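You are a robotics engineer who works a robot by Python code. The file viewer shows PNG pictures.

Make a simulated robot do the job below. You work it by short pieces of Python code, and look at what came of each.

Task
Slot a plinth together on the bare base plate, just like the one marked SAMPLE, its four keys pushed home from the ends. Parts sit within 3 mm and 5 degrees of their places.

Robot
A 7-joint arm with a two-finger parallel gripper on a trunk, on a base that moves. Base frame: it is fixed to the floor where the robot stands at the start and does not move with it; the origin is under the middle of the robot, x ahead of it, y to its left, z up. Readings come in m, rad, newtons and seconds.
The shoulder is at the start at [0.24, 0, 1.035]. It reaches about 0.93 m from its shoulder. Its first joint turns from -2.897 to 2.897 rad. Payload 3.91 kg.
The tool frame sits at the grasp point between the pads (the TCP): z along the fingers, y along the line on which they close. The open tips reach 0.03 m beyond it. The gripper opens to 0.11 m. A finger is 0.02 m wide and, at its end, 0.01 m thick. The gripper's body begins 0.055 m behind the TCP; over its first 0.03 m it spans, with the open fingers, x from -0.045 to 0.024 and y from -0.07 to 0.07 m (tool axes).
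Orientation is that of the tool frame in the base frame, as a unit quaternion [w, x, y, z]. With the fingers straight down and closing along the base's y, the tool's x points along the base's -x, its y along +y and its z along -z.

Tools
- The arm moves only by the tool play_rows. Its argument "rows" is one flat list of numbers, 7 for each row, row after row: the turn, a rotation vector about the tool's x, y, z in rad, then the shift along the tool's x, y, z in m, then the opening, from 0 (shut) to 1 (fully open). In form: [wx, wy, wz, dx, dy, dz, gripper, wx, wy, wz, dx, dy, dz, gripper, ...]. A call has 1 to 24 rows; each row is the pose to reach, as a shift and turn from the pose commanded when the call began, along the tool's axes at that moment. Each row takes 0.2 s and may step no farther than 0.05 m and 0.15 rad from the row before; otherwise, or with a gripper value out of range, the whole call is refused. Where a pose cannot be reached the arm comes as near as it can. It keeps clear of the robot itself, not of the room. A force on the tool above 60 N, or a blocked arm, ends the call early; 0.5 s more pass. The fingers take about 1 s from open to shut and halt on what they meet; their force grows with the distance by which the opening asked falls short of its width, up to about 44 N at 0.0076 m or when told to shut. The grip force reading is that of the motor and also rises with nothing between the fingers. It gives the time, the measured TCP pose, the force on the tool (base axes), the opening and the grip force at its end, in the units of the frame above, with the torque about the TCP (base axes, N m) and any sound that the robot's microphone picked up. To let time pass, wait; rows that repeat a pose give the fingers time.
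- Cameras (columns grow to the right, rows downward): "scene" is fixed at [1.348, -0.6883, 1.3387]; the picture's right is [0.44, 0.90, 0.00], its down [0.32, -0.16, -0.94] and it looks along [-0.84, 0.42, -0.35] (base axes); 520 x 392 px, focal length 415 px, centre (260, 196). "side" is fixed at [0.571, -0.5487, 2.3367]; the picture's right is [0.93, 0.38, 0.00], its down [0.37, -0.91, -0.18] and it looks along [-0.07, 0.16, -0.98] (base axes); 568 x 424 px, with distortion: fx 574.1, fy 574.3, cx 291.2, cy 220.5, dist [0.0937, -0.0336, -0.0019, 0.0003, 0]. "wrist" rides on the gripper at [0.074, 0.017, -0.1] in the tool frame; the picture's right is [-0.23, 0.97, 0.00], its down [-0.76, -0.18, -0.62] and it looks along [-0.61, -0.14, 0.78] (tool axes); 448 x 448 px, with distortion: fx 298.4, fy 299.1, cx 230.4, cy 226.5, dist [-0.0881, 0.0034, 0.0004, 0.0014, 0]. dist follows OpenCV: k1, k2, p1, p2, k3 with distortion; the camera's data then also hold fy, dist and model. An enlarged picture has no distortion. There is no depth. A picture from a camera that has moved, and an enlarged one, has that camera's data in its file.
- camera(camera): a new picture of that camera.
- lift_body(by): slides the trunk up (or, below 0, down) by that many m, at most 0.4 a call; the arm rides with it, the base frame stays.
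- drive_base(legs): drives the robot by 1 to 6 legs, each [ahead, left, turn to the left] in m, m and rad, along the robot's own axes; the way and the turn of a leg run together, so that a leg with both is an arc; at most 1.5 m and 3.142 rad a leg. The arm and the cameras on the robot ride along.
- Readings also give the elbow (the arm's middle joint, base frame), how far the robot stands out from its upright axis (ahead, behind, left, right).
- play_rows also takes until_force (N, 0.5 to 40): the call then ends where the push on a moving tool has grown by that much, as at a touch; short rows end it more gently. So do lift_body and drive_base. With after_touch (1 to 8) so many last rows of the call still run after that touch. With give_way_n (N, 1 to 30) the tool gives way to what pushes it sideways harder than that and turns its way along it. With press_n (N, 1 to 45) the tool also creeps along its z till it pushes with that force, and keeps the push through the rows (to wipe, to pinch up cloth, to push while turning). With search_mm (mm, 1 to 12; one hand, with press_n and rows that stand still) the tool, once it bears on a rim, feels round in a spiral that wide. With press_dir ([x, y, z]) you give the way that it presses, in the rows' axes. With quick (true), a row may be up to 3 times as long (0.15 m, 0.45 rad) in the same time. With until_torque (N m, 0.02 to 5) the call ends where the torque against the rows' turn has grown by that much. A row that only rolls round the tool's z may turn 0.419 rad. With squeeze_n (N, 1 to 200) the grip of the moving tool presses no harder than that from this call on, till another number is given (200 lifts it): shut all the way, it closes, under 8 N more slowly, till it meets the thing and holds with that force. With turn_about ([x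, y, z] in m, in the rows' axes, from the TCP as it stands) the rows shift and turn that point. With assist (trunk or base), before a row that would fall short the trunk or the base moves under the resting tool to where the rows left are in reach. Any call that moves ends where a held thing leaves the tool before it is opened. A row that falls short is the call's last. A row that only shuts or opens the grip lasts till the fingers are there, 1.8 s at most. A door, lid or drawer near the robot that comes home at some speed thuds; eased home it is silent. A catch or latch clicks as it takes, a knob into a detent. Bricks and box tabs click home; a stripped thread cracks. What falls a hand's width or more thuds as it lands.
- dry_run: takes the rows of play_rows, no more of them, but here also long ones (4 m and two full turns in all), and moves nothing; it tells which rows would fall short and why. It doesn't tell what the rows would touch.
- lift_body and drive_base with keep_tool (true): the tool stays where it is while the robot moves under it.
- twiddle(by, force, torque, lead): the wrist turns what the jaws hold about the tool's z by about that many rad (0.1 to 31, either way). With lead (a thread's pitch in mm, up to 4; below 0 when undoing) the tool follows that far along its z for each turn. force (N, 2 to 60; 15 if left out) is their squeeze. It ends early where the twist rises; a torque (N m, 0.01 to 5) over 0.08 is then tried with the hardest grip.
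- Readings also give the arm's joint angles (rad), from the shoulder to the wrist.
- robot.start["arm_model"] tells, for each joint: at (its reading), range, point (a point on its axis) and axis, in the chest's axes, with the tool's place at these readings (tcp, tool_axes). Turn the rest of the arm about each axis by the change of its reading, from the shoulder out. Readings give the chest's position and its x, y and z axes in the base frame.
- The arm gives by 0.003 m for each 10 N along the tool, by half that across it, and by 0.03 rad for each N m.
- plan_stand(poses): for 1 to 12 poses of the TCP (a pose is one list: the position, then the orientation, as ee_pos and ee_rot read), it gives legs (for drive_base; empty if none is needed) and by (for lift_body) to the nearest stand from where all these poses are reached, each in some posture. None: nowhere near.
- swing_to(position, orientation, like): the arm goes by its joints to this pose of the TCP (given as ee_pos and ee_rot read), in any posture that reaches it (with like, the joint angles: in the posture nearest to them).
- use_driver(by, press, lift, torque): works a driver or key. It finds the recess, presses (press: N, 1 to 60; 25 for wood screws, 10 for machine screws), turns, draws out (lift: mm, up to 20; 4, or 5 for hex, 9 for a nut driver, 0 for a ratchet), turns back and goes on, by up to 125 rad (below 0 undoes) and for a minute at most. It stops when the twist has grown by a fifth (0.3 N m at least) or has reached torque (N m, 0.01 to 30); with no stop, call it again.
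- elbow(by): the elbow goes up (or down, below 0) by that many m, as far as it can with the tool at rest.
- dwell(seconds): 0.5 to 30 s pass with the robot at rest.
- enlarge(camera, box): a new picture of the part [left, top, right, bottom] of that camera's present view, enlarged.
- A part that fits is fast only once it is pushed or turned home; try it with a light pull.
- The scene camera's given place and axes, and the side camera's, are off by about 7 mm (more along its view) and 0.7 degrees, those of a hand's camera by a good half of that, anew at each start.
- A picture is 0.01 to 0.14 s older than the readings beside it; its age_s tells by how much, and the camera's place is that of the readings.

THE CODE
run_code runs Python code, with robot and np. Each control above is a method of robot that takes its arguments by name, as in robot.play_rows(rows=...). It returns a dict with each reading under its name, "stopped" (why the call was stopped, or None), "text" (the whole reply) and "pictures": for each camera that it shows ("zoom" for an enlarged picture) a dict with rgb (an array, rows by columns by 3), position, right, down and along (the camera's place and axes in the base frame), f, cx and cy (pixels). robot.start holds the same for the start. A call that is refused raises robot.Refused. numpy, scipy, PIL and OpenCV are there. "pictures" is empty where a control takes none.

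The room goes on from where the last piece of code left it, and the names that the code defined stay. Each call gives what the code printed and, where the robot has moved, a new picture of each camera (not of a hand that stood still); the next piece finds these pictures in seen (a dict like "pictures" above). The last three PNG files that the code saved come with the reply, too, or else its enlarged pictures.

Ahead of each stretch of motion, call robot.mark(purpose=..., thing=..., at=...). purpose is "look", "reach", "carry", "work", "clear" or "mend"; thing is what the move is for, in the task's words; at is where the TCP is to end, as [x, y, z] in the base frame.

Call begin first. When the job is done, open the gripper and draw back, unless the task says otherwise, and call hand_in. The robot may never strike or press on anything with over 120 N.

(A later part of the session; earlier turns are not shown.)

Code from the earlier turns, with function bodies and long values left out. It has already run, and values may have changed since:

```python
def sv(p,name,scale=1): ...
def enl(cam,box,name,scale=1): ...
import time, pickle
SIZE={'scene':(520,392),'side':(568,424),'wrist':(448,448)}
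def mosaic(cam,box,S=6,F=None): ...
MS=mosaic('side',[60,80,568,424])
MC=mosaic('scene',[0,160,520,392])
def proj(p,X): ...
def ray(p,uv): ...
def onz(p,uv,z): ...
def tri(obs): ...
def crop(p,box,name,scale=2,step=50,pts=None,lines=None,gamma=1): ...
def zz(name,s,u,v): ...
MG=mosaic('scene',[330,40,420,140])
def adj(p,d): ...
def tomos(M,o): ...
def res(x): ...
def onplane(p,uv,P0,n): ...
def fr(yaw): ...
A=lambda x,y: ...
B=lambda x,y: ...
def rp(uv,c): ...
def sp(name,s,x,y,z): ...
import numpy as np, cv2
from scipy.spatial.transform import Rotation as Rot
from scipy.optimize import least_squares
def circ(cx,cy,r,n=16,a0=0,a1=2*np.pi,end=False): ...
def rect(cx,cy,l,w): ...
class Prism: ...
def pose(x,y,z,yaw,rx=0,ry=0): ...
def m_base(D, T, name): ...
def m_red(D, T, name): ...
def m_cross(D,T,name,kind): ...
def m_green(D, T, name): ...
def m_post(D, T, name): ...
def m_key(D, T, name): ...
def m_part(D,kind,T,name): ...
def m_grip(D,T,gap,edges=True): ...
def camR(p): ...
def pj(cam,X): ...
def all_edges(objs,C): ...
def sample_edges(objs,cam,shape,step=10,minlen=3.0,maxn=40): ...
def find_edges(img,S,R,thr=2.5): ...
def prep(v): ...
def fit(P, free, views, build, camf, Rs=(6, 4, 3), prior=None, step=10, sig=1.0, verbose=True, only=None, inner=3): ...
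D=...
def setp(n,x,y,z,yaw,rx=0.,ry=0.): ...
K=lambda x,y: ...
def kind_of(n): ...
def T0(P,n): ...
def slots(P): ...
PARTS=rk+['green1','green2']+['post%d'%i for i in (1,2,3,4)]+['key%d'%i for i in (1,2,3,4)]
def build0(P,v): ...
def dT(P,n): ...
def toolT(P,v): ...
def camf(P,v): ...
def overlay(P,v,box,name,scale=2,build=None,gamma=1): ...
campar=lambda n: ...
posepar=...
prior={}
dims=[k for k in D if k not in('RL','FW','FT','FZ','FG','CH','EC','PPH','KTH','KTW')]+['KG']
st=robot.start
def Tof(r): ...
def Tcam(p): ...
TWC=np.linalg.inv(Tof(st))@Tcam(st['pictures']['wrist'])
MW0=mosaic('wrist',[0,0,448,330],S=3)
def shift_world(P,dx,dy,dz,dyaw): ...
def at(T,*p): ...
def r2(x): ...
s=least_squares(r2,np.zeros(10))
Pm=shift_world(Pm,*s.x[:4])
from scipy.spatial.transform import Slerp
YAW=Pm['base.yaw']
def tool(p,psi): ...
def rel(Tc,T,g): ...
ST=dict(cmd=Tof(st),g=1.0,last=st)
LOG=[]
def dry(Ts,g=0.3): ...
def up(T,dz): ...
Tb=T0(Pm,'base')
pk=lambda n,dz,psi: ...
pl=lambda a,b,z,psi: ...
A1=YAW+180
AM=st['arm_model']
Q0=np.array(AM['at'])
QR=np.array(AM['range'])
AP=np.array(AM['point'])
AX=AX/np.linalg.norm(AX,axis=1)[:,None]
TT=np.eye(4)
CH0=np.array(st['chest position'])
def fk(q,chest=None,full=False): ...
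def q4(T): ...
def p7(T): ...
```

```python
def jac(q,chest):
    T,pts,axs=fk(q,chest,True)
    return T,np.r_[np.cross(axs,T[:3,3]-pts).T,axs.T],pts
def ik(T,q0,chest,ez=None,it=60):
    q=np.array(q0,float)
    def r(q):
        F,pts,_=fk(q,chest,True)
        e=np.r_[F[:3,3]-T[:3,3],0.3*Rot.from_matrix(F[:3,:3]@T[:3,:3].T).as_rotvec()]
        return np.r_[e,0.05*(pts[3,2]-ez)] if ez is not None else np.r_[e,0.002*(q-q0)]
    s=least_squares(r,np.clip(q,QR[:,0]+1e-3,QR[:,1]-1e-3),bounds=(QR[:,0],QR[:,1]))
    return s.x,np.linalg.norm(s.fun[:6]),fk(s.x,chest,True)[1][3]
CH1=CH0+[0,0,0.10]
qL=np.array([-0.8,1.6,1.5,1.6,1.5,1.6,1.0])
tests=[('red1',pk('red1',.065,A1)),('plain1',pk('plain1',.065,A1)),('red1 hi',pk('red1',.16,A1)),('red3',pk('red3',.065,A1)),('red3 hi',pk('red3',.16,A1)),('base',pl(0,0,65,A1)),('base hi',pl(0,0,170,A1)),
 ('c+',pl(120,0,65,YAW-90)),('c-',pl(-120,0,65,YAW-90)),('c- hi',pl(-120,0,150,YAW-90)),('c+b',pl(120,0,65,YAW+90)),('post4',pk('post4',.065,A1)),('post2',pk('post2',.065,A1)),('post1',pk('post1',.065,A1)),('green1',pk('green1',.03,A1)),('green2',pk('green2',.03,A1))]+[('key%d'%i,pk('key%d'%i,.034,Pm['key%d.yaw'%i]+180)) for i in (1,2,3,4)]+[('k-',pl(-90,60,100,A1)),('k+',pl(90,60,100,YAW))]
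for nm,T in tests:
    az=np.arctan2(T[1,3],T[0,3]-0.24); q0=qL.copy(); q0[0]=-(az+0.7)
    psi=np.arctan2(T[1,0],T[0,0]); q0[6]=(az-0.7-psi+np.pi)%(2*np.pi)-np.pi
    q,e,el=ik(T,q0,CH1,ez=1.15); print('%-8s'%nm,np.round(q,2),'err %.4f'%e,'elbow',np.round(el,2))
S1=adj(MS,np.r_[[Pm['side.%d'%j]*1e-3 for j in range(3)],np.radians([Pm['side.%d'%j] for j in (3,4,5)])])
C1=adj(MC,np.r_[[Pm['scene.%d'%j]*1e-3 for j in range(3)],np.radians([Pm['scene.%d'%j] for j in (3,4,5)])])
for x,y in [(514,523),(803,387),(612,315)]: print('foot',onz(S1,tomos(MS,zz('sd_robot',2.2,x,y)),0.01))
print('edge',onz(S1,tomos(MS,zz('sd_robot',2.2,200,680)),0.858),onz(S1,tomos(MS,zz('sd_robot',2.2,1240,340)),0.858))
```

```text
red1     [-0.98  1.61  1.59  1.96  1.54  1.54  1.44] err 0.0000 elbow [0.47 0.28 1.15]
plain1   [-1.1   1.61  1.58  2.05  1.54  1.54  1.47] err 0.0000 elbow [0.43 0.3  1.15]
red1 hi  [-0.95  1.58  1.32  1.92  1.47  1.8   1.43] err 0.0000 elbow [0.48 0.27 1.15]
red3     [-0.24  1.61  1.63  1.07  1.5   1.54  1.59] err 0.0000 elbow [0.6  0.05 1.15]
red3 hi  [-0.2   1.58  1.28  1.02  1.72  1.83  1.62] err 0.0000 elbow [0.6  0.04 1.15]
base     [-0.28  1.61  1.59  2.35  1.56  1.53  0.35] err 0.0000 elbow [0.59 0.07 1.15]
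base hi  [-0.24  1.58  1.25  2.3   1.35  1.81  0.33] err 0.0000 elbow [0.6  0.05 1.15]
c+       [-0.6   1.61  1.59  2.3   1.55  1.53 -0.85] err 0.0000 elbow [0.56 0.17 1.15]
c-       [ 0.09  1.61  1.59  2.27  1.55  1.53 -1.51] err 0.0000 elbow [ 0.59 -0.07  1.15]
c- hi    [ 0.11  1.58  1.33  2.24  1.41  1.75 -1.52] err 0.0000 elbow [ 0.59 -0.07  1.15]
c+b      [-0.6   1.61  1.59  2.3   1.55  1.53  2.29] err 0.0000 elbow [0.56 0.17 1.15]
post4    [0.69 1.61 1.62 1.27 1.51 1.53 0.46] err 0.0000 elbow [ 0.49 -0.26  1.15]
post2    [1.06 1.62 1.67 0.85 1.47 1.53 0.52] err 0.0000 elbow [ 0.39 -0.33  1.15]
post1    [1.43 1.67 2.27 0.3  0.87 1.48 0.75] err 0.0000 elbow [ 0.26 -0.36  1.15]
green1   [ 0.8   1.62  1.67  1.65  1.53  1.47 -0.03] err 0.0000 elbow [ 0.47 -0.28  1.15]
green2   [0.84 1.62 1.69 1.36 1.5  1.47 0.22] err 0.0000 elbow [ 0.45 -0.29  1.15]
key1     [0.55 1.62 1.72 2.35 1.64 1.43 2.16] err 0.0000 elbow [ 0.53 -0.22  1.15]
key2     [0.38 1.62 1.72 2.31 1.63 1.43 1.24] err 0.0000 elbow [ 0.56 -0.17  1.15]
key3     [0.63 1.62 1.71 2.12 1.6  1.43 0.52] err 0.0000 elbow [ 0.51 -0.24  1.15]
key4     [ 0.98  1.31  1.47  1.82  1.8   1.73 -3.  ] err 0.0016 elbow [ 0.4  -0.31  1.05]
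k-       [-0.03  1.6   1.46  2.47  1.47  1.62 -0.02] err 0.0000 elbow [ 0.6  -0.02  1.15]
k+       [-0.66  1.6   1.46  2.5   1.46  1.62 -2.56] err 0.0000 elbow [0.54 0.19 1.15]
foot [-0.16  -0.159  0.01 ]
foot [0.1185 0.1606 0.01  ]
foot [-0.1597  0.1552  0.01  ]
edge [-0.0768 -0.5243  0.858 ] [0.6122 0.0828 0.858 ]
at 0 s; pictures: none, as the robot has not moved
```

```python
def chk(qa,qb,chest,pr=False):
    Ta=fk(qa,chest); Tb_=fk(qb,chest); a=Ta[:3,3]; b=Tb_[:3,3]; dm=0; zmin=9; ez=9; tilt=0
    for t in np.linspace(0,1,21):
        T,pts,_=fk(qa+(qb-qa)*t,chest,True); p=T[:3,3]
        s=np.clip((p-a)@(b-a)/max((b-a)@(b-a),1e-9),0,1); dm=max(dm,np.linalg.norm(p-a-s*(b-a))); zmin=min(zmin,p[2]); ez=min(ez,pts[3,2]); tilt=max(tilt,np.degrees(np.arccos(-T[2,2])))
        if pr and round(t*20)%2==0: print(round(t,2),p,'elbow',pts[3],'wrist',pts[5])
    return 'dev %.2f zmin %.2f elbow min %.2f tilt %.0f'%(dm,zmin,ez,tilt)
for dz in (0.1,0.13):
  ch=CH0+[0,0,dz]
  qa,e,el=ik(Tof(st),Q0,ch); print('keep',qa,e,el)
  for n in ('red1','red2','red3'):
    for hz in (0.14,0.2):
      for ez in (1.1,1.15):
        T=pk(n,hz,A1); q0=qL.copy(); q0[0]=-0.5; qb,e,el=ik(T,q0,ch,ez=ez)
        print(dz,n,hz,ez,np.round(qb,2),'| keep:',chk(qa,qb,ch),'| ride:',chk(Q0,qb,ch))
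```

```text
keep [ 0.9296  1.7402 -0.8786  2.4096 -0.9179  1.8683 -1.4985] 6.956176900404743e-06 [ 0.4713 -0.2653  1.2196]
0.1 red1 0.14 1.1 [-0.92  1.44  1.27  1.93  1.59  1.9   1.43] | keep: dev 0.30 zmin 1.01 elbow min 1.10 tilt 35 | ride: dev 0.28 zmin 1.01 elbow min 1.10 tilt 32
code17:6: RuntimeWarning: invalid value encountered in arccos
  s=np.clip((p-a)@(b-a)/max((b-a)@(b-a),1e-9),0,1); dm=max(dm,np.linalg.norm(p-a-s*(b-a))); zmin=min(zmin,p[2]); ez=min(ez,pts[3,2]); tilt=max(tilt,np.degrees(np.arccos(-T[2,2])))
0.1 red1 0.14 1.15 [-0.96  1.59  1.38  1.93  1.48  1.75  1.44] | keep: dev 0.33 zmin 1.01 elbow min 1.15 tilt 35 | ride: dev 0.30 zmin 1.01 elbow min 1.15 tilt 32
0.1 red1 0.2 1.1 [-0.87  1.49  1.14  1.88  1.52  2.01  1.42] | keep: dev 0.30 zmin 1.07 elbow min 1.12 tilt 33 | ride: dev 0.27 zmin 1.07 elbow min 1.12 tilt 30
0.1 red1 0.2 1.15 [-0.91  1.57  1.21  1.88  1.45  1.92  1.43] | keep: dev 0.31 zmin 1.07 elbow min 1.15 tilt 33 | ride: dev 0.28 zmin 1.07 elbow min 1.15 tilt 30
0.1 red2 0.14 1.1 [-0.57  1.44  1.23  1.58  1.71  1.91  1.46] | keep: dev 0.37 zmin 1.01 elbow min 1.10 tilt 45 | ride: dev 0.34 zmin 1.01 elbow min 1.10 tilt 41
0.1 red2 0.14 1.15 [-0.61  1.59  1.39  1.58  1.55  1.75  1.45] | keep: dev 0.39 zmin 1.01 elbow min 1.15 tilt 44 | ride: dev 0.36 zmin 1.01 elbow min 1.15 tilt 41
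0.1 red2 0.2 1.1 [-0.53  1.5   1.13  1.53  1.67  2.01  1.46] | keep: dev 0.36 zmin 1.07 elbow min 1.13 tilt 43 | ride: dev 0.33 zmin 1.07 elbow min 1.13 tilt 39
0.1 red2 0.2 1.15 [-0.56  1.57  1.21  1.53  1.59  1.93  1.45] | keep: dev 0.37 zmin 1.07 elbow min 1.15 tilt 42 | ride: dev 0.34 zmin 1.07 elbow min 1.15 tilt 39
0.1 red3 0.14 1.1 [-0.15  1.42  1.03  1.04  2.    1.94  1.65] | keep: dev 0.44 zmin 1.01 elbow min 1.10 tilt 61 | ride: dev 0.41 zmin 1.01 elbow min 1.10 tilt 56
0.1 red3 0.14 1.15 [-0.22  1.59  1.36  1.04  1.67  1.76  1.61] | keep: dev 0.47 zmin 1.01 elbow min 1.15 tilt 59 | ride: dev 0.43 zmin 1.01 elbow min 1.15 tilt 54
0.1 red3 0.2 1.1 [-0.12  1.51  0.99  0.97  1.98  2.01  1.67] | keep: dev 0.44 zmin 1.07 elbow min 1.14 tilt 59 | ride: dev 0.41 zmin 1.07 elbow min 1.14 tilt 55
0.1 red3 0.2 1.15 [-0.14  1.56  1.09  0.97  1.86  1.96  1.65] | keep: dev 0.45 zmin 1.07 elbow min 1.15 tilt 58 | ride: dev 0.41 zmin 1.07 elbow min 1.15 tilt 53
keep [ 0.9413  1.6976 -0.9467  2.4666 -0.9874  1.8354 -1.495 ] 9.46337318140591e-06 [ 0.4714 -0.2699  1.2327]
0.13 red1 0.14 1.1 [-0.93  1.36  1.29  1.95  1.67  1.91  1.45] | keep: dev 0.31 zmin 1.01 elbow min 1.10 tilt 38 | ride: dev 0.28 zmin 1.01 elbow min 1.10 tilt 33
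0.13 red1 0.14 1.15 [-0.96  1.51  1.4   1.95  1.57  1.75  1.44] | keep: dev 0.33 zmin 1.01 elbow min 1.15 tilt 37 | ride: dev 0.30 zmin 1.01 elbow min 1.15 tilt 33
0.13 red1 0.2 1.1 [-0.88  1.41  1.16  1.91  1.59  2.01  1.42] | keep: dev 0.31 zmin 1.07 elbow min 1.12 tilt 35 | ride: dev 0.27 zmin 1.07 elbow min 1.12 tilt 31
0.13 red1 0.2 1.15 [-0.91  1.49  1.22  1.91  1.53  1.92  1.42] | keep: dev 0.32 zmin 1.07 elbow min 1.15 tilt 35 | ride: dev 0.28 zmin 1.07 elbow min 1.15 tilt 31
0.13 red2 0.14 1.1 [-0.57  1.35  1.22  1.59  1.8   1.92  1.47] | keep: dev 0.38 zmin 1.01 elbow min 1.10 tilt 48 | ride: dev 0.34 zmin 1.01 elbow min 1.10 tilt 43
0.13 red2 0.14 1.15 [-0.61  1.51  1.38  1.59  1.63  1.76  1.45] | keep: dev 0.40 zmin 1.01 elbow min 1.15 tilt 47 | ride: dev 0.36 zmin 1.01 elbow min 1.15 tilt 42
0.13 red2 0.2 1.1 [-0.53  1.42  1.13  1.55  1.74  2.01  1.47] | keep: dev 0.37 zmin 1.07 elbow min 1.13 tilt 46 | ride: dev 0.33 zmin 1.07 elbow min 1.13 tilt 41
0.13 red2 0.2 1.15 [-0.56  1.49  1.2   1.55  1.66  1.94  1.46] | keep: dev 0.38 zmin 1.07 elbow min 1.15 tilt 45 | ride: dev 0.34 zmin 1.07 elbow min 1.15 tilt 40
0.13 red3 0.14 1.1 [-0.13  1.33  0.96  1.06  2.12  1.95  1.68] | keep: dev 0.45 zmin 1.01 elbow min 1.10 tilt 66 | ride: dev 0.40 zmin 1.01 elbow min 1.10 tilt 59
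0.13 red3 0.14 1.15 [-0.22  1.5   1.29  1.06  1.77  1.77  1.61] | keep: dev 0.47 zmin 1.01 elbow min 1.15 tilt 62 | ride: dev 0.43 zmin 1.01 elbow min 1.15 tilt 56
0.13 red3 0.2 1.1 [-0.12  1.43  0.94  1.01  2.06  2.01  1.68] | keep: dev 0.45 zmin 1.07 elbow min 1.14 tilt 63 | ride: dev 0.40 zmin 1.07 elbow min 1.14 tilt 56
0.13 red3 0.2 1.15 [-0.14  1.47  1.03  1.01  1.97  1.97  1.66] | keep: dev 0.45 zmin 1.07 elbow min 1.15 tilt 62 | ride: dev 0.41 zmin 1.07 elbow min 1.15 tilt 55
at 0 s; pictures: none, as the robot has not moved
```

```python
def show(r,tag=''):
    T=Tof(r); ST['last']=r
    e=np.linalg.inv(ST['cmd'])@T
    print(tag,'stop:',r['stopped'],'| t',r.get('time_s'),'pos',np.round(T[:3,3],4),'err(tool mm)',np.round(e[:3,3]*1000,1),'rot deg',np.round(np.degrees(Rot.from_matrix(e[:3,:3]).as_rotvec()),2),'F',r['contact_force'],'M',r['torque'],'gap',r['finger_gap'],r['finger_force'],'\n   q',r['joint angles'],'elbow',r['elbow'],'chest',r['chest position'])
    extra=[l for l in r['text'].split('\n') if not any(l.startswith(k) for k in ('time_s','ee_','contact_force','torque:','finger_','joint angles','elbow','trunk travel','robot x','stands out','chest '))]
    if extra: print('   ',' / '.join(extra))
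    LOG.append((tag,ST['cmd'].copy(),{k:v for k,v in r.items() if k!='pictures'}))
Tg=pk('red1',0.19,A1)
qb,e,el=ik(Tg,np.array([-0.9,1.57,1.2,1.9,1.45,1.9,1.43]),CH1,ez=1.17); print(qb,e,el)
robot.mark(purpose='reach',thing='first red long plate',at=[float(x) for x in Tg[:3,3]])
r=robot.lift_body(by=0.1); ST['cmd']=up(ST['cmd'],0.1); show(r,'lift')
try:
    r=robot.swing_to(position=[float(x) for x in Tg[:3,3]],orientation=q4(Tg),like=[float(x) for x in qb]); ST['cmd']=Tg; show(r,'swing')
except robot.Refused as ex: print('refused',ex)
```

```text
[-0.9399  1.635   1.2802  1.8925  1.4137  1.8246  1.4366] 1.1327277450866329e-10 [0.4784 0.2694 1.17  ]
lift stop: None | t 1.8 pos [0.4761 0.0745 1.2402] err(tool mm) [-1.2  0.6  1.1] rot deg [-0.  0.  0.] F [-0.8, 0.1, -0.2] M [0.01, -0.01, 0.0] gap 0.1098 0.1 
   q [0.89, 1.899, -0.712, 2.169, -0.745, 1.993, -1.524] elbow [0.4655, -0.2438, 1.276] chest [0.1391, 0.0001, 1.1346]
swing stop: None | t 6.3 pos [0.7004 0.0009 1.0599] err(tool mm) [-0.8  0.4  0.8] rot deg [0.09 0.4  0.2 ] F [-0.4, -0.4, -0.9] M [0.01, 0.01, 0.0] gap 0.1098 0.1 
   q [-0.942, 1.642, 1.283, 1.89, 1.405, 1.817, 1.442] elbow [0.4794, 0.2681, 1.1704] chest [0.1399, 0.0002, 1.1354]
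at 6 s; pictures: scene, wrist, side
```

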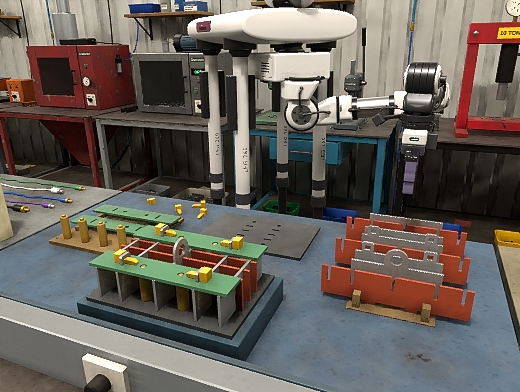

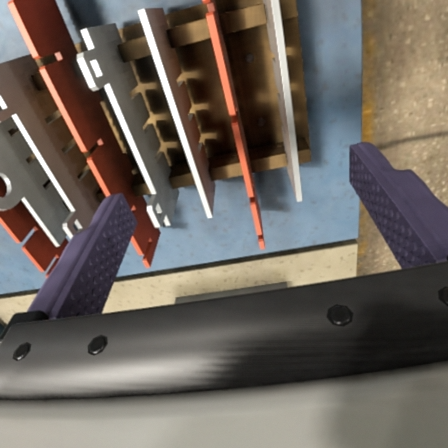

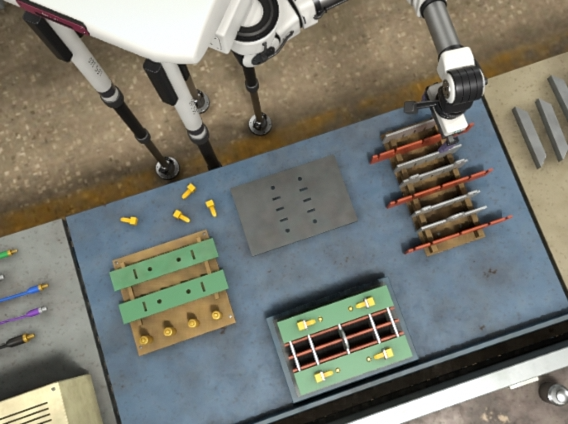

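```python
NV=[0]; VIEWS={}
def snap(cam,box,S,**kw):
    v=mosaic(cam,box,S=S); r=ST['last']
    pid='p%d'%len(LOG)
    v.update(cam=cam,id='%s@%s'%(cam,pid),tcp=Tof(r),gap=r['finger_gap'],pid=pid,cmd=ST['cmd'].copy()); v.update(kw)
    bad=cv2.dilate((v['rgb'].max(2)==0).astype(np.uint8),np.ones((1,1),np.uint8))
    bad=cv2.dilate(cv2.erode(bad,np.ones((3,3),np.uint8)),np.ones((25,25),np.uint8))
    v['mask']=lambda uv,bad=bad: bad[uv[:,1].astype(int),uv[:,0].astype(int)]==0
    for j in range(6): Pm.setdefault('%s.%d'%(pid,j),0.)
    VIEWS[v['id']]=v
    return v
def boxof(cam,X,m=6):
    p={'side':st['pictures']['side'],'scene':st['pictures']['scene']}[cam]
    q=adj(p,np.r_[[Pm[cam+'.%d'%j]*1e-3 for j in range(3)],np.radians([Pm[cam+'.%d'%j] for j in (3,4,5)])])
    uv=proj(q,X); W,H=SIZE[cam]; lo=uv.min(0)-m; hi=uv.max(0)+m; c=(lo+hi)/2; s=np.maximum(hi-lo,[W/6+1,H/6+1]); lo=np.clip(c-s/2,0,np.array([W,H])-s); hi=lo+s
    return [int(lo[0]),int(lo[1]),int(hi[0]),int(hi[1])]
def corners(T,a,b,c): return np.array([at(T,x,y,z) for x in a for y in b for z in c])
W1=snap('wrist',[0,0,448,320],3,fedges=True,sample=False)
G1=snap('scene',boxof('scene',corners(ST['cmd'],(-25,25),(-75,75),(-60,30))),6,fedges=True,parts=[],sample=False,stepk=0.5)
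B1=snap('side',boxof('side',corners(Tb,(-145,145),(-95,95),(0,))),6,parts=[],sample=False)
print(np.linalg.inv(W1['tcp'])@Tcam(W1))
overlay(Pm,W1,None,'a.png',1); overlay(Pm,G1,None,'b.png',2)
```

```text
[[-0.2263 -0.7597 -0.6097  0.0734]
 [ 0.9741 -0.1768 -0.1411  0.0161]
 [-0.0006 -0.6258  0.78   -0.1005]
 [ 0.      0.      0.      1.    ]]
at 6 s; pictures: a.png, b.png
```

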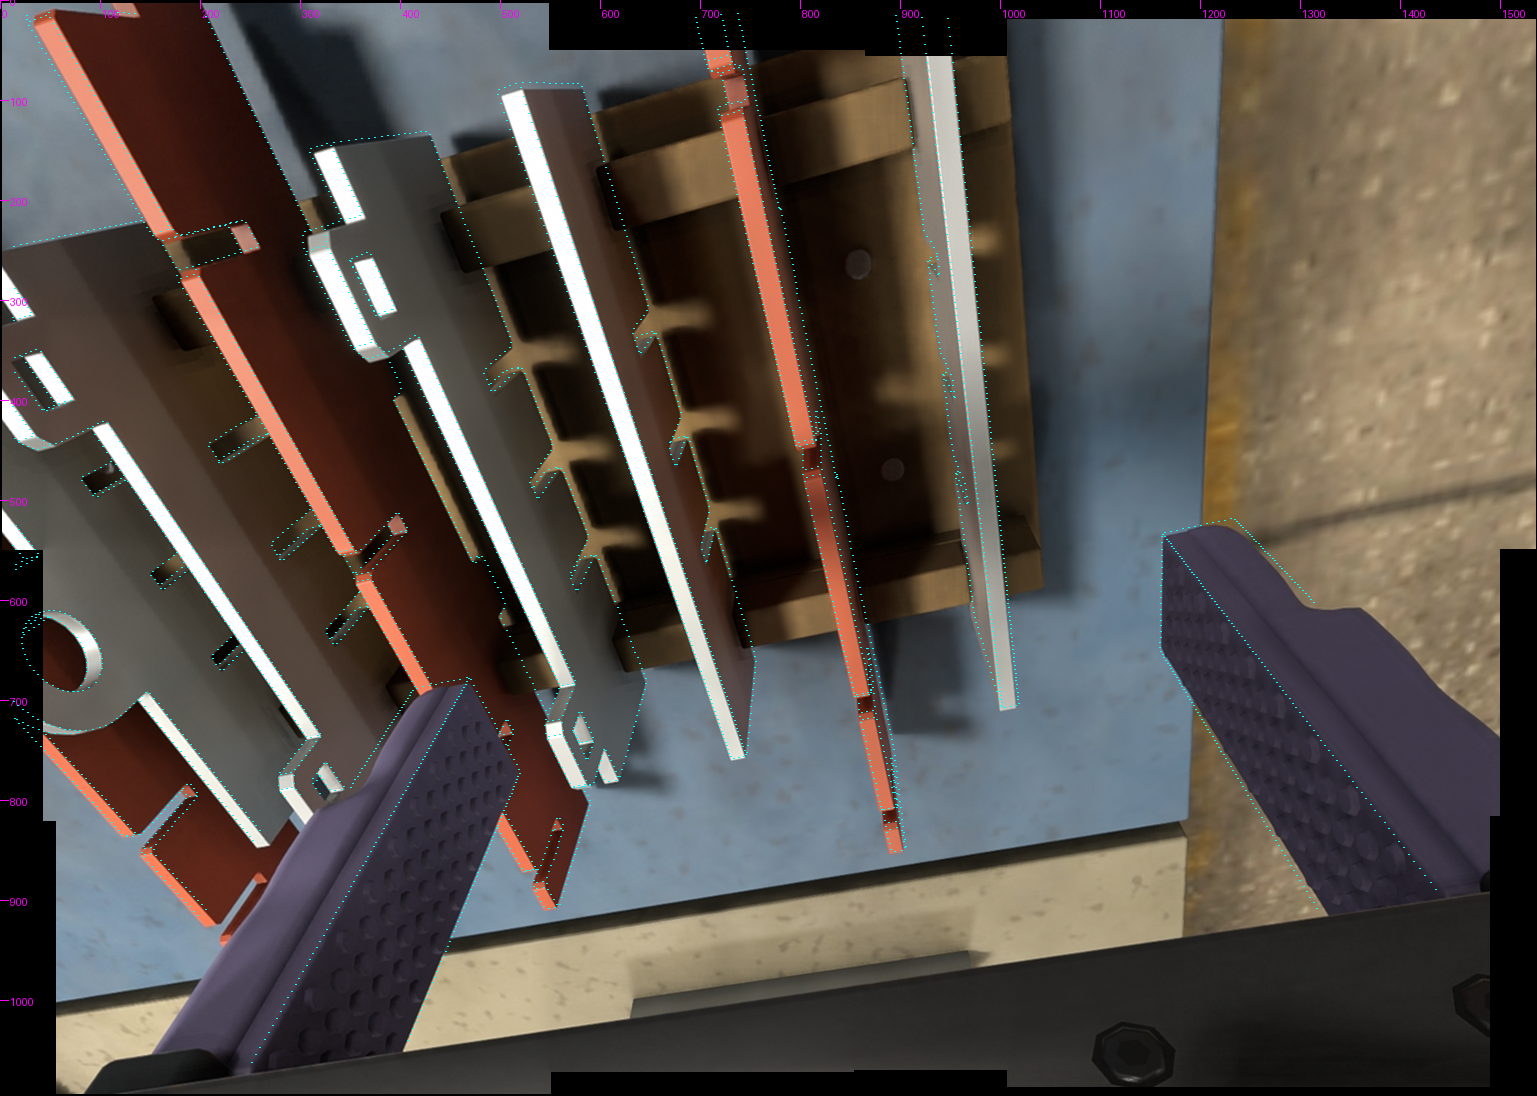

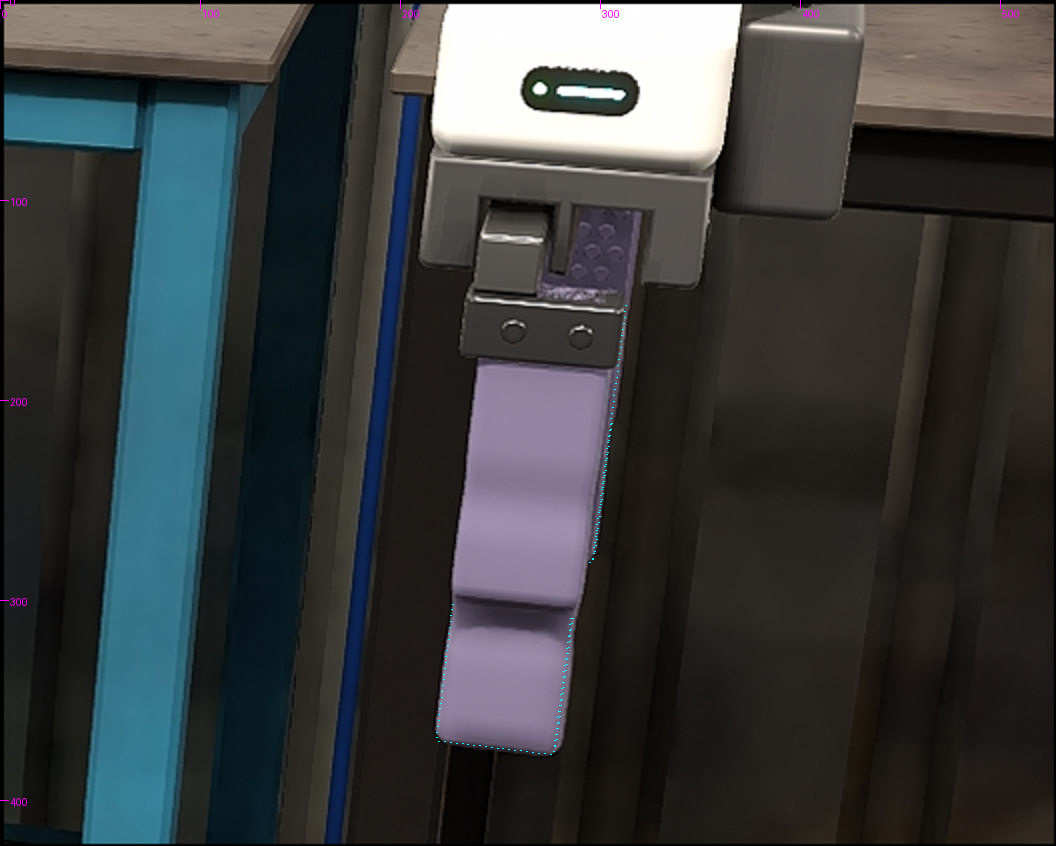

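```python
for j in range(6): Pm.setdefault('p0.%d'%j,0.)
badm=cv2.dilate(cv2.erode((MW0['rgb'].max(2)==0).astype(np.uint8),np.ones((3,3),np.uint8)),np.ones((25,25),np.uint8))
MW0['mask']=lambda uv,bad=badm: bad[uv[:,1].astype(int),uv[:,0].astype(int)]==0
MW0['sample']=False; MW0['cmd']=None
def pprior(pid,s=0.7,a=0.12):
    for j in range(6): prior['%s.%d'%(pid,j)]=(0,s if j<3 else a)
pprior('p0'); pprior(W1['pid'])
for k in ('FW','FT','FZ','FG'): prior[k]=(D[k],0.3)
for n in ('side','scene'):
    for j in range(6): prior['%s.%d'%(n,j)]=(0,7 if j<3 else 0.7)
for j in range(6): prior['wrist.%d'%j]=(0,4 if j<3 else 0.4)
dims2=dims+['CH','EC']
prior['CH']=(1.5,1); prior['EC']=(3,1)
free=posepar+dims2+campar('side')+campar('scene')+campar('wrist')+campar('p0')+campar(W1['pid'])+['FW','FT','FZ','FG']
t0=time.time()
Pm,sd=fit(Pm,free,[MS,MC,MW0,MG,W1,G1,B1],build0,camf,Rs=(7,5,3,2.5),prior=prior)
Pm={k:float(v) for k,v in Pm.items()}
print(time.time()-t0)
def pr(keys): print(', '.join('%s %.2f'%(k,Pm[k])+('(%.2f)'%sd[k] if k in sd else '') for k in keys))
pr(dims2+['FW','FT','FZ','FG']); pr(campar('wrist')); pr(campar('p0')); pr(campar(W1['pid'])); pr(campar('side')+campar('scene')); pr(['base.x','base.y','base.yaw','zt','zrack','red1.x','red1.y','red1.yaw'])
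def d6(T): return np.round(np.r_[T[:3,3]*1000,np.degrees(Rot.from_matrix(T[:3,:3]).as_rotvec())],2)
for v in (MW0,W1):
    Tt=toolT(Pm,v)
    print('fitted tool^-1 * given cam',d6(np.linalg.inv(Tt)@Tcam(v)@np.linalg.inv(TWC)),' read',d6(np.linalg.inv(Tt)@v['tcp']))
print('fitted vs cmd',d6(np.linalg.inv(ST['cmd'])@toolT(Pm,W1)))
```

```text
view MS0 n 4223 med|r| 0.21 inl 0.92
  view MC0 n 4108 med|r| 0.31 inl 0.96
  view W0 n 983 med|r| 0.24 inl 0.92
  view MG0 n 141 med|r| 0.31 inl 0.98
  view wrist@p2 n 1875 med|r| 0.18 inl 0.95
  view scene@p2 n 74 med|r| 1.17 inl 0.64
  view side@p2 n 409 med|r| 0.14 inl 0.98
23.501107215881348
BL 289.73(0.15), BW 190.16(0.13), BT 8.08(0.11), TU 37.52(0.05), PW 30.05(0.03), BSL 21.26(0.27), BSW 5.99(0.13), EW 60.06(0.04), BHR 5.56(0.07), H 59.64(0.07), SW 5.91(0.06), TW 19.78(0.36), TH 8.65(0.24), U1 75.05(0.04), U2 120.07(0.05), SD 29.39(0.15), T 4.87(0.02), CL 169.98(0.11), CSD 30.04(0.23), EL 23.94(0.11), EH 22.01(0.08), E0 5.07(0.13), E1 15.19(0.16), EHW 11.05(0.19), RR 21.95(0.10), RZ 14.10(0.11), RH 11.11(0.09), GL 269.80(0.18), GW 50.00(0.08), GT 6.12(0.06), GSW 6.02(0.21), GSL 24.81(0.39), GHR 5.77(0.06), PR 9.92(0.05), PH 60.27(0.18), PPR 5.74(0.09), KL 13.64(0.15), KW 17.67(0.17), KH 17.74(0.14), KSW 10.02(0.16), KSH 8.03(0.15), KSL 22.22(0.18), KTL 28.24(0.21), KG 0.66(0.12), CH 1.53(0.06), EC 2.90(0.11), FW 19.93(0.08), FT 9.51(0.09), FZ 29.98(0.30), FG 0.63(0.08)
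wrist.0 0.65(0.10), wrist.1 -2.74(0.05), wrist.2 4.14(0.35), wrist.3 0.23(0.04), wrist.4 0.36(0.06), wrist.5 -0.22(0.07)
p0.0 0.10(0.51), p0.1 0.22(0.53), p0.2 -0.06(0.51), p0.3 0.12(0.05), p0.4 0.01(0.07), p0.5 0.02(0.08)
p2.0 0.03(0.52), p2.1 -0.04(0.52), p2.2 0.09(0.51), p2.3 0.02(0.05), p2.4 0.03(0.07), p2.5 -0.03(0.08)
side.0 0.47(1.48), side.1 -3.90(1.05), side.2 1.11(0.84), side.3 -0.02(0.04), side.4 0.16(0.04), side.5 0.51(0.09), scene.0 8.42(1.34), scene.1 -12.81(1.36), scene.2 0.89(0.66), scene.3 -0.51(0.02), scene.4 0.59(0.02), scene.5 0.00(0.09)
base.x 454.79(0.71), base.y -266.33(0.57), base.yaw 41.37(0.10), zt 858.10(0.62), zrack 870.61(0.60), red1.x 700.02(0.51), red1.y 0.29(0.53), red1.yaw 41.36(0.10)
fitted tool^-1 * given cam [-0.1  -0.22  0.07 -0.12 -0.01 -0.02]  read [-0.1  -0.22  0.07 -0.12 -0.01 -0.02]
fitted tool^-1 * given cam [-0.25 -2.15 -0.55 -0.05 -0.21 -0.1 ]  read [-0.03  0.04 -0.09 -0.02 -0.03  0.03]
fitted vs cmd [-0.73  0.39  0.91  0.11  0.43  0.17]
at 6 s; pictures: none, as the robot has not moved
```

```python
def path_rows(way,vmax=0.9,acc=0.3,vend=None,g0=None,Tc=None):
    # way: list of (T, opening, blend radius); returns poses and openings for rows
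    Tc=ST['cmd'] if Tc is None else Tc
    g0=ST['g'] if g0 is None else g0
    nodes=[np.r_[Tc[:3,3],0,0,0,0,g0]]; Rs=[Rot.from_matrix(Tc[:3,:3])]
    for i,(T,g,r) in enumerate(way):
        Rs.append(Rot.from_matrix(T[:3,:3])); nodes.append(np.r_[T[:3,3],i+1,0,0,0,nodes[-1][7] if g is None else g])
    nodes=np.array(nodes); sl=Slerp(np.arange(len(Rs)),Rot.concatenate(Rs))
    dense=[nodes[0]]
    def line(a,b):
        for t in np.linspace(0,1,41)[1:]: dense.append(a+(b-a)*t)
    for i in range(1,len(nodes)):
        r=way[i-1][2] if i<len(nodes)-1 else 0
        if r>0:
            la=np.linalg.norm(nodes[i,:3]-nodes[i-1,:3]); lb=np.linalg.norm(nodes[i+1,:3]-nodes[i,:3])
            ra,rb=(r,r) if np.isscalar(r) else r
            a=nodes[i]+(nodes[i-1]-nodes[i])*min(ra/max(la,1e-9),1.0 if i==1 else 0.5); b=nodes[i]+(nodes[i+1]-nodes[i])*min(rb/max(lb,1e-9),1.0 if i==len(nodes)-2 else 0.5)
            line(dense[-1].copy(),a)
            for t in np.linspace(0,1,41)[1:]: dense.append((1-t)**2*a+2*t*(1-t)*nodes[i]+t*t*b)
        else: line(dense[-1].copy(),nodes[i])
    dense=np.array(dense); RR=sl(np.clip(dense[:,3],0,len(Rs)-1))
    ds=np.maximum(np.linalg.norm(np.diff(dense[:,:3],axis=0),axis=1)/0.05,(RR[:-1].inv()*RR[1:]).magnitude()/0.15)+1e-9
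    s=np.r_[0,np.cumsum(ds)]; L=s[-1]
    dec=vend or acc
    sg=np.linspace(0,L,600); sm=(sg[1:]+sg[:-1])/2
    v=np.minimum(vmax,np.minimum(np.sqrt(2*acc*sm),np.sqrt(2*dec*(L-sm))))
    tt=np.r_[0,np.cumsum(np.diff(sg)/v)]; n=max(1,int(np.ceil(tt[-1])))
    sk=np.interp(np.arange(1,n+1)*tt[-1]/n,tt,sg); out=[]
    for x in sk:
        d=np.array([np.interp(x,s,dense[:,j]) for j in range(8)]); T=np.eye(4); T[:3,3]=d[:3]; T[:3,:3]=sl(np.clip(d[3],0,len(Rs)-1)).as_matrix(); out.append((T,float(np.clip(d[7],0,1))))
    return out
def play(seq,tag='',check=True,**kw):
    assert len(seq)<=24,len(seq)
    rows=[float(x) for T,g in seq for x in rel(ST['cmd'],T,g)]
    if check:
        t=robot.dry_run(rows=rows)['text']
        if 'fall short' in t and 'no row' not in t.lower(): print('DRY:',t); raise RuntimeError('not moved')
    r=robot.play_rows(rows=rows,**kw)
    ST['cmd']=seq[-1][0].copy(); ST['g']=seq[-1][1]
    show(r,tag+' (%d rows)'%len(seq))
    if r['stopped'] or any(k in kw for k in ('press_n','give_way_n')): ST['cmd']=Tof(r)
    return r
def go(way,tag='',vmax=0.9,acc=0.3,vend=None,**kw): return play(path_rows(way,vmax,acc,vend),tag,**kw)
def mark(p,thing,T): robot.mark(purpose=p,thing=thing,at=[float(x) for x in T[:3,3]])
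G=lambda mm: mm/110.
YAW=Pm['base.yaw']; A1=YAW+180; Tb=T0(Pm,'base')
Tg=pk('red1',0.065,A1)
seq=path_rows([(up(Tg,0.045),G(26),0),(Tg,G(26),0)],vmax=0.35,acc=0.2,vend=0.1)
for T,g in seq: print(np.round(T[:3,3],4),round(g,2))
print(robot.dry_run(rows=[float(x) for T,g in seq for x in rel(ST['cmd'],T,g)])['text'])
```

```text
[0.7001 0.0001 1.0555] 0.95
[0.7001 0.0001 1.0413] 0.81
[0.7001 0.0002 1.0244] 0.65
[0.7001 0.0002 1.0076] 0.49
[0.7    0.0003 0.9907] 0.33
[0.7    0.0003 0.9739] 0.24
[0.7    0.0003 0.9577] 0.24
[0.7    0.0003 0.9457] 0.24
[0.7    0.0003 0.9384] 0.24
[0.7    0.0003 0.9356] 0.24
every row is in reach
at 6 s; pictures: scene, wrist, side
```

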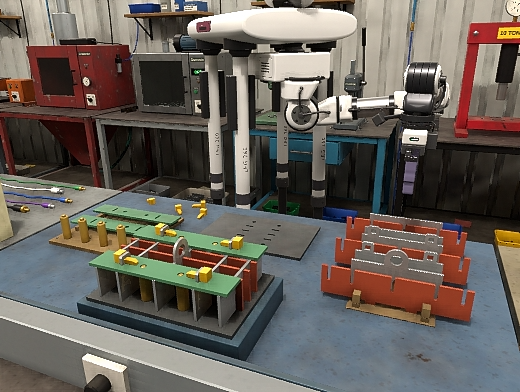

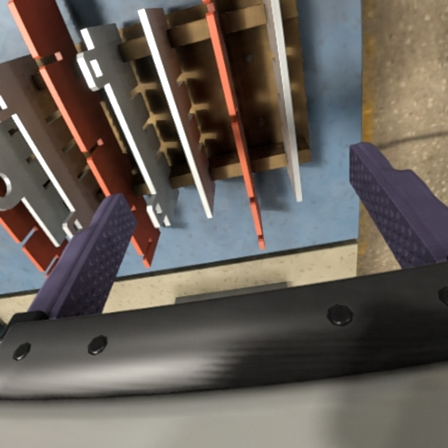

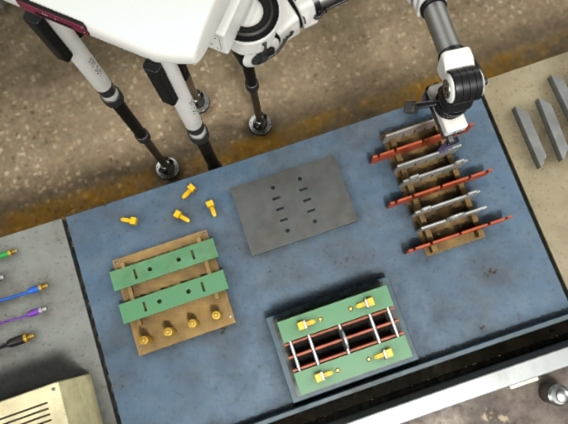

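```python
mark('reach','first red long plate',Tg)
r=go([(Tg,G(26),0)],'down red1',vmax=0.27,acc=0.12,vend=0.1,**{}) if False else play(path_rows([(Tg,G(26),0)],vmax=0.27,acc=0.12,vend=0.1,g0=G(26)),'down red1')
W2=snap('wrist',[60,0,400,320],3,fedges=True,sample=False)
pprior(W2['pid'])
Pm,sd=fit(Pm,campar(W2['pid']),[W2],build0,camf,Rs=(8,5,3),prior=prior)
pr(campar(W2['pid'])); print('fitted vs cmd',d6(np.linalg.inv(ST['cmd'])@toolT(Pm,W2)))
overlay(Pm,W2,None,'a.png',1)
```

```text
down red1 (12 rows) stop: None | t 9.2 pos [ 0.7002 -0.0014  0.9359] err(tool mm) [ 1.  -1.4 -0.3] rot deg [-0.04  0.11  0.04] F [0.2, -0.4, 0.9] M [0.02, -0.01, -0.03] gap 0.026 0.0 
   q [-0.977, 1.606, 1.583, 1.957, 1.539, 1.548, 1.442] elbow [0.4695, 0.2772, 1.1465] chest [0.1394, -0.0001, 1.1363]
    joints allow a turn about the tool's z of: [1.571, -4.363]
  view wrist@p3 n 424 med|r| 0.94 inl 0.66
p3.0 -0.33(0.05), p3.1 -0.05(0.09), p3.2 -0.26(0.14), p3.3 0.07(0.07), p3.4 0.07(0.07), p3.5 0.07(0.04)
fitted vs cmd [ 0.66 -1.43 -0.55  0.03  0.18  0.11]
at 9 s; pictures: scene, wrist, side, a.png
```

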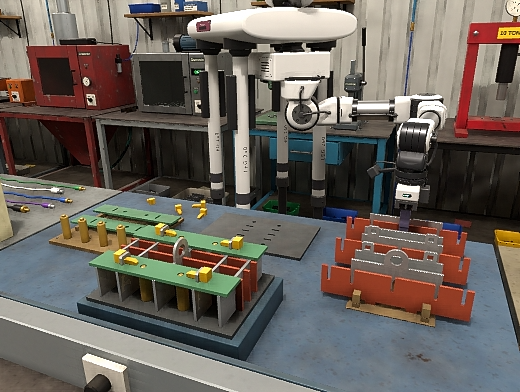

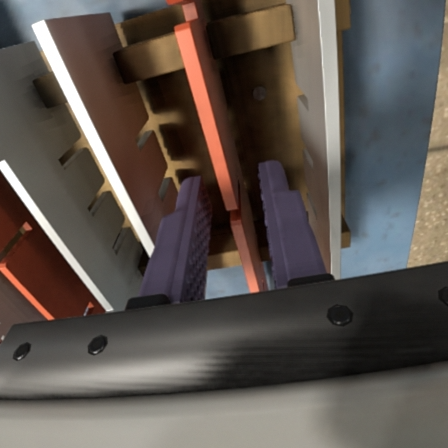

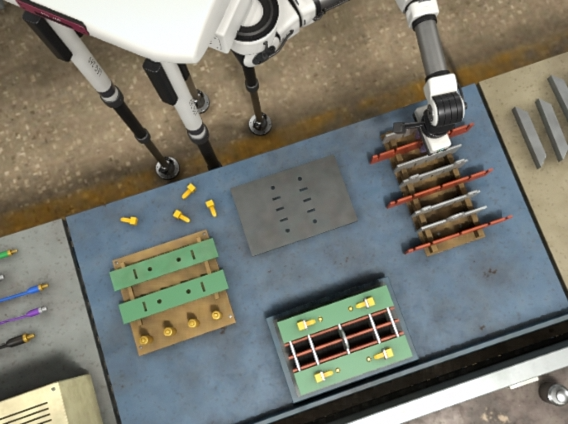

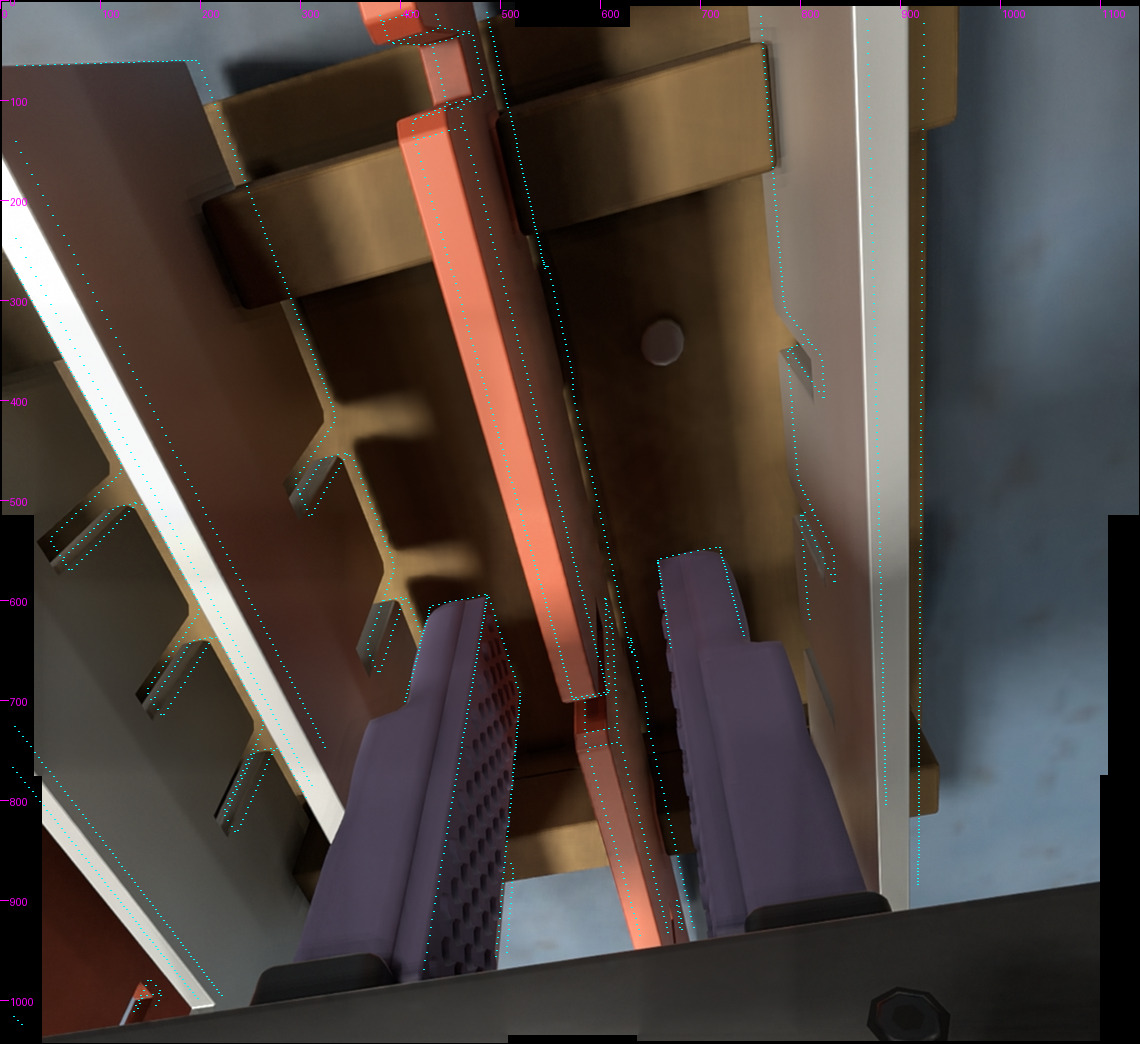

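```python
def setd(P,n,T):
    for j,x in enumerate(np.r_[T[:3,3]*1000,np.degrees(Rot.from_matrix(T[:3,:3]).as_rotvec())]): P['%s.%d'%(n,j)]=float(x)
pprior(W2['pid'],1.5,0.3)
setd(Pm,W2['pid'],np.linalg.inv(W2['tcp'])@ST['cmd'])
Pm,sd=fit(Pm,campar(W2['pid']),[W2],build0,camf,Rs=(16,10,6,3),prior=prior)
pr(campar(W2['pid'])); print('fitted vs cmd',d6(np.linalg.inv(ST['cmd'])@toolT(Pm,W2)))
print('given cam vs fitted',d6(np.linalg.inv(toolT(Pm,W2))@Tcam(W2)@np.linalg.inv(TWC)))
qq=np.array(ST['last']['joint angles']); print('fk vs cmd',d6(np.linalg.inv(ST['cmd'])@fk(qq,np.array(ST['last']['chest position']))))
overlay(Pm,W2,None,'a.png',1)
```

```text
view wrist@p3 n 885 med|r| 0.37 inl 0.92
p3.0 -0.64(0.04), p3.1 1.39(0.03), p3.2 0.35(0.05), p3.3 -0.09(0.03), p3.4 0.16(0.05), p3.5 0.04(0.02)
fitted vs cmd [ 0.34  0.01  0.06 -0.13  0.27  0.08]
given cam vs fitted [-0.7  -1.6  -0.93 -0.03 -0.18 -0.06]
fk vs cmd [ 1.55 -0.3  -0.22 -0.12  0.19  0.1 ]
at 9 s; pictures: a.png
```

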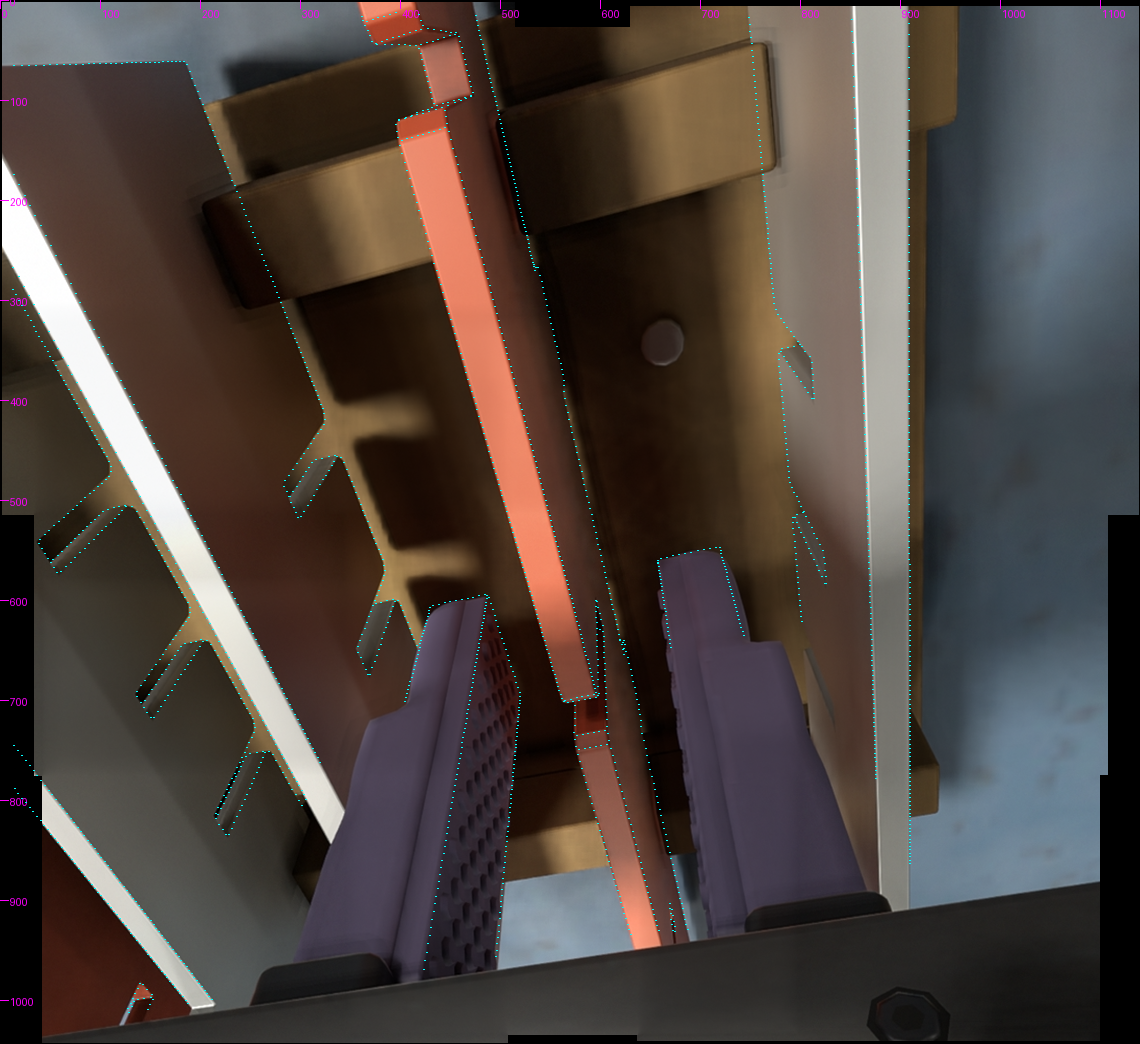

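```python
inv=np.linalg.inv
def grip(g,tag='grip',**kw): return play([(ST['cmd'].copy(),g)],tag,check=False,**kw)
SL=slots(dict(Pm,**{k:D[k] for k in ('PW','U1','U2','TU','EW')}))
HELD={}
Tg=ST['cmd'].copy()
mark('reach','first red long plate',Tg)
r=grip(0.0)
assert 0.001<r['finger_gap']<0.008
H=inv(Tg)@T0(Pm,'red1')
Tp=Tb@SL['R0'][1]@inv(H)
mark('carry','first red long plate',Tp)
seq=path_rows([(up(Tg,0.105),0,0.05),(up(Tp,0.105),0,0.06),(up(Tp,0.014),0,0)],vmax=0.8,acc=0.2,vend=0.12)
print(len(seq))
r=play(seq,'carry red1')
```

```text
grip (1 rows) stop: None | t 9.9 pos [ 0.7001 -0.0015  0.9358] err(tool mm) [ 1.1 -1.4 -0.2] rot deg [-0.04  0.11  0.15] F [0.0, -0.3, -0.2] M [0.01, 0.03, -0.06] gap 0.0049 44.0 
   q [-0.977, 1.606, 1.583, 1.958, 1.541, 1.548, 1.443] elbow [0.4695, 0.2772, 1.1465] chest [0.1394, -0.0001, 1.1363]
    mean force: [-0.13, 0.07, -0.26] / joints allow a turn about the tool's z of: [1.571, -4.363]
18
carry red1 (18 rows) stop: None | t 14.0 pos [ 0.4346 -0.2438  0.9447] err(tool mm) [0.3 0.3 0.5] rot deg [-0.04  0.11  0.05] F [0.2, 0.9, -5.7] M [0.01, 0.04, -0.01] gap 0.0049 43.7 
   q [-0.325, 1.847, 1.627, 2.442, 1.429, 1.323, 0.33] elbow [0.5791, 0.0755, 1.2318] chest [0.1397, -0.0003, 1.1363]
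    joints allow a turn about the tool's z of: [2.618, -3.316]
at 14 s; pictures: scene, wrist, side
```

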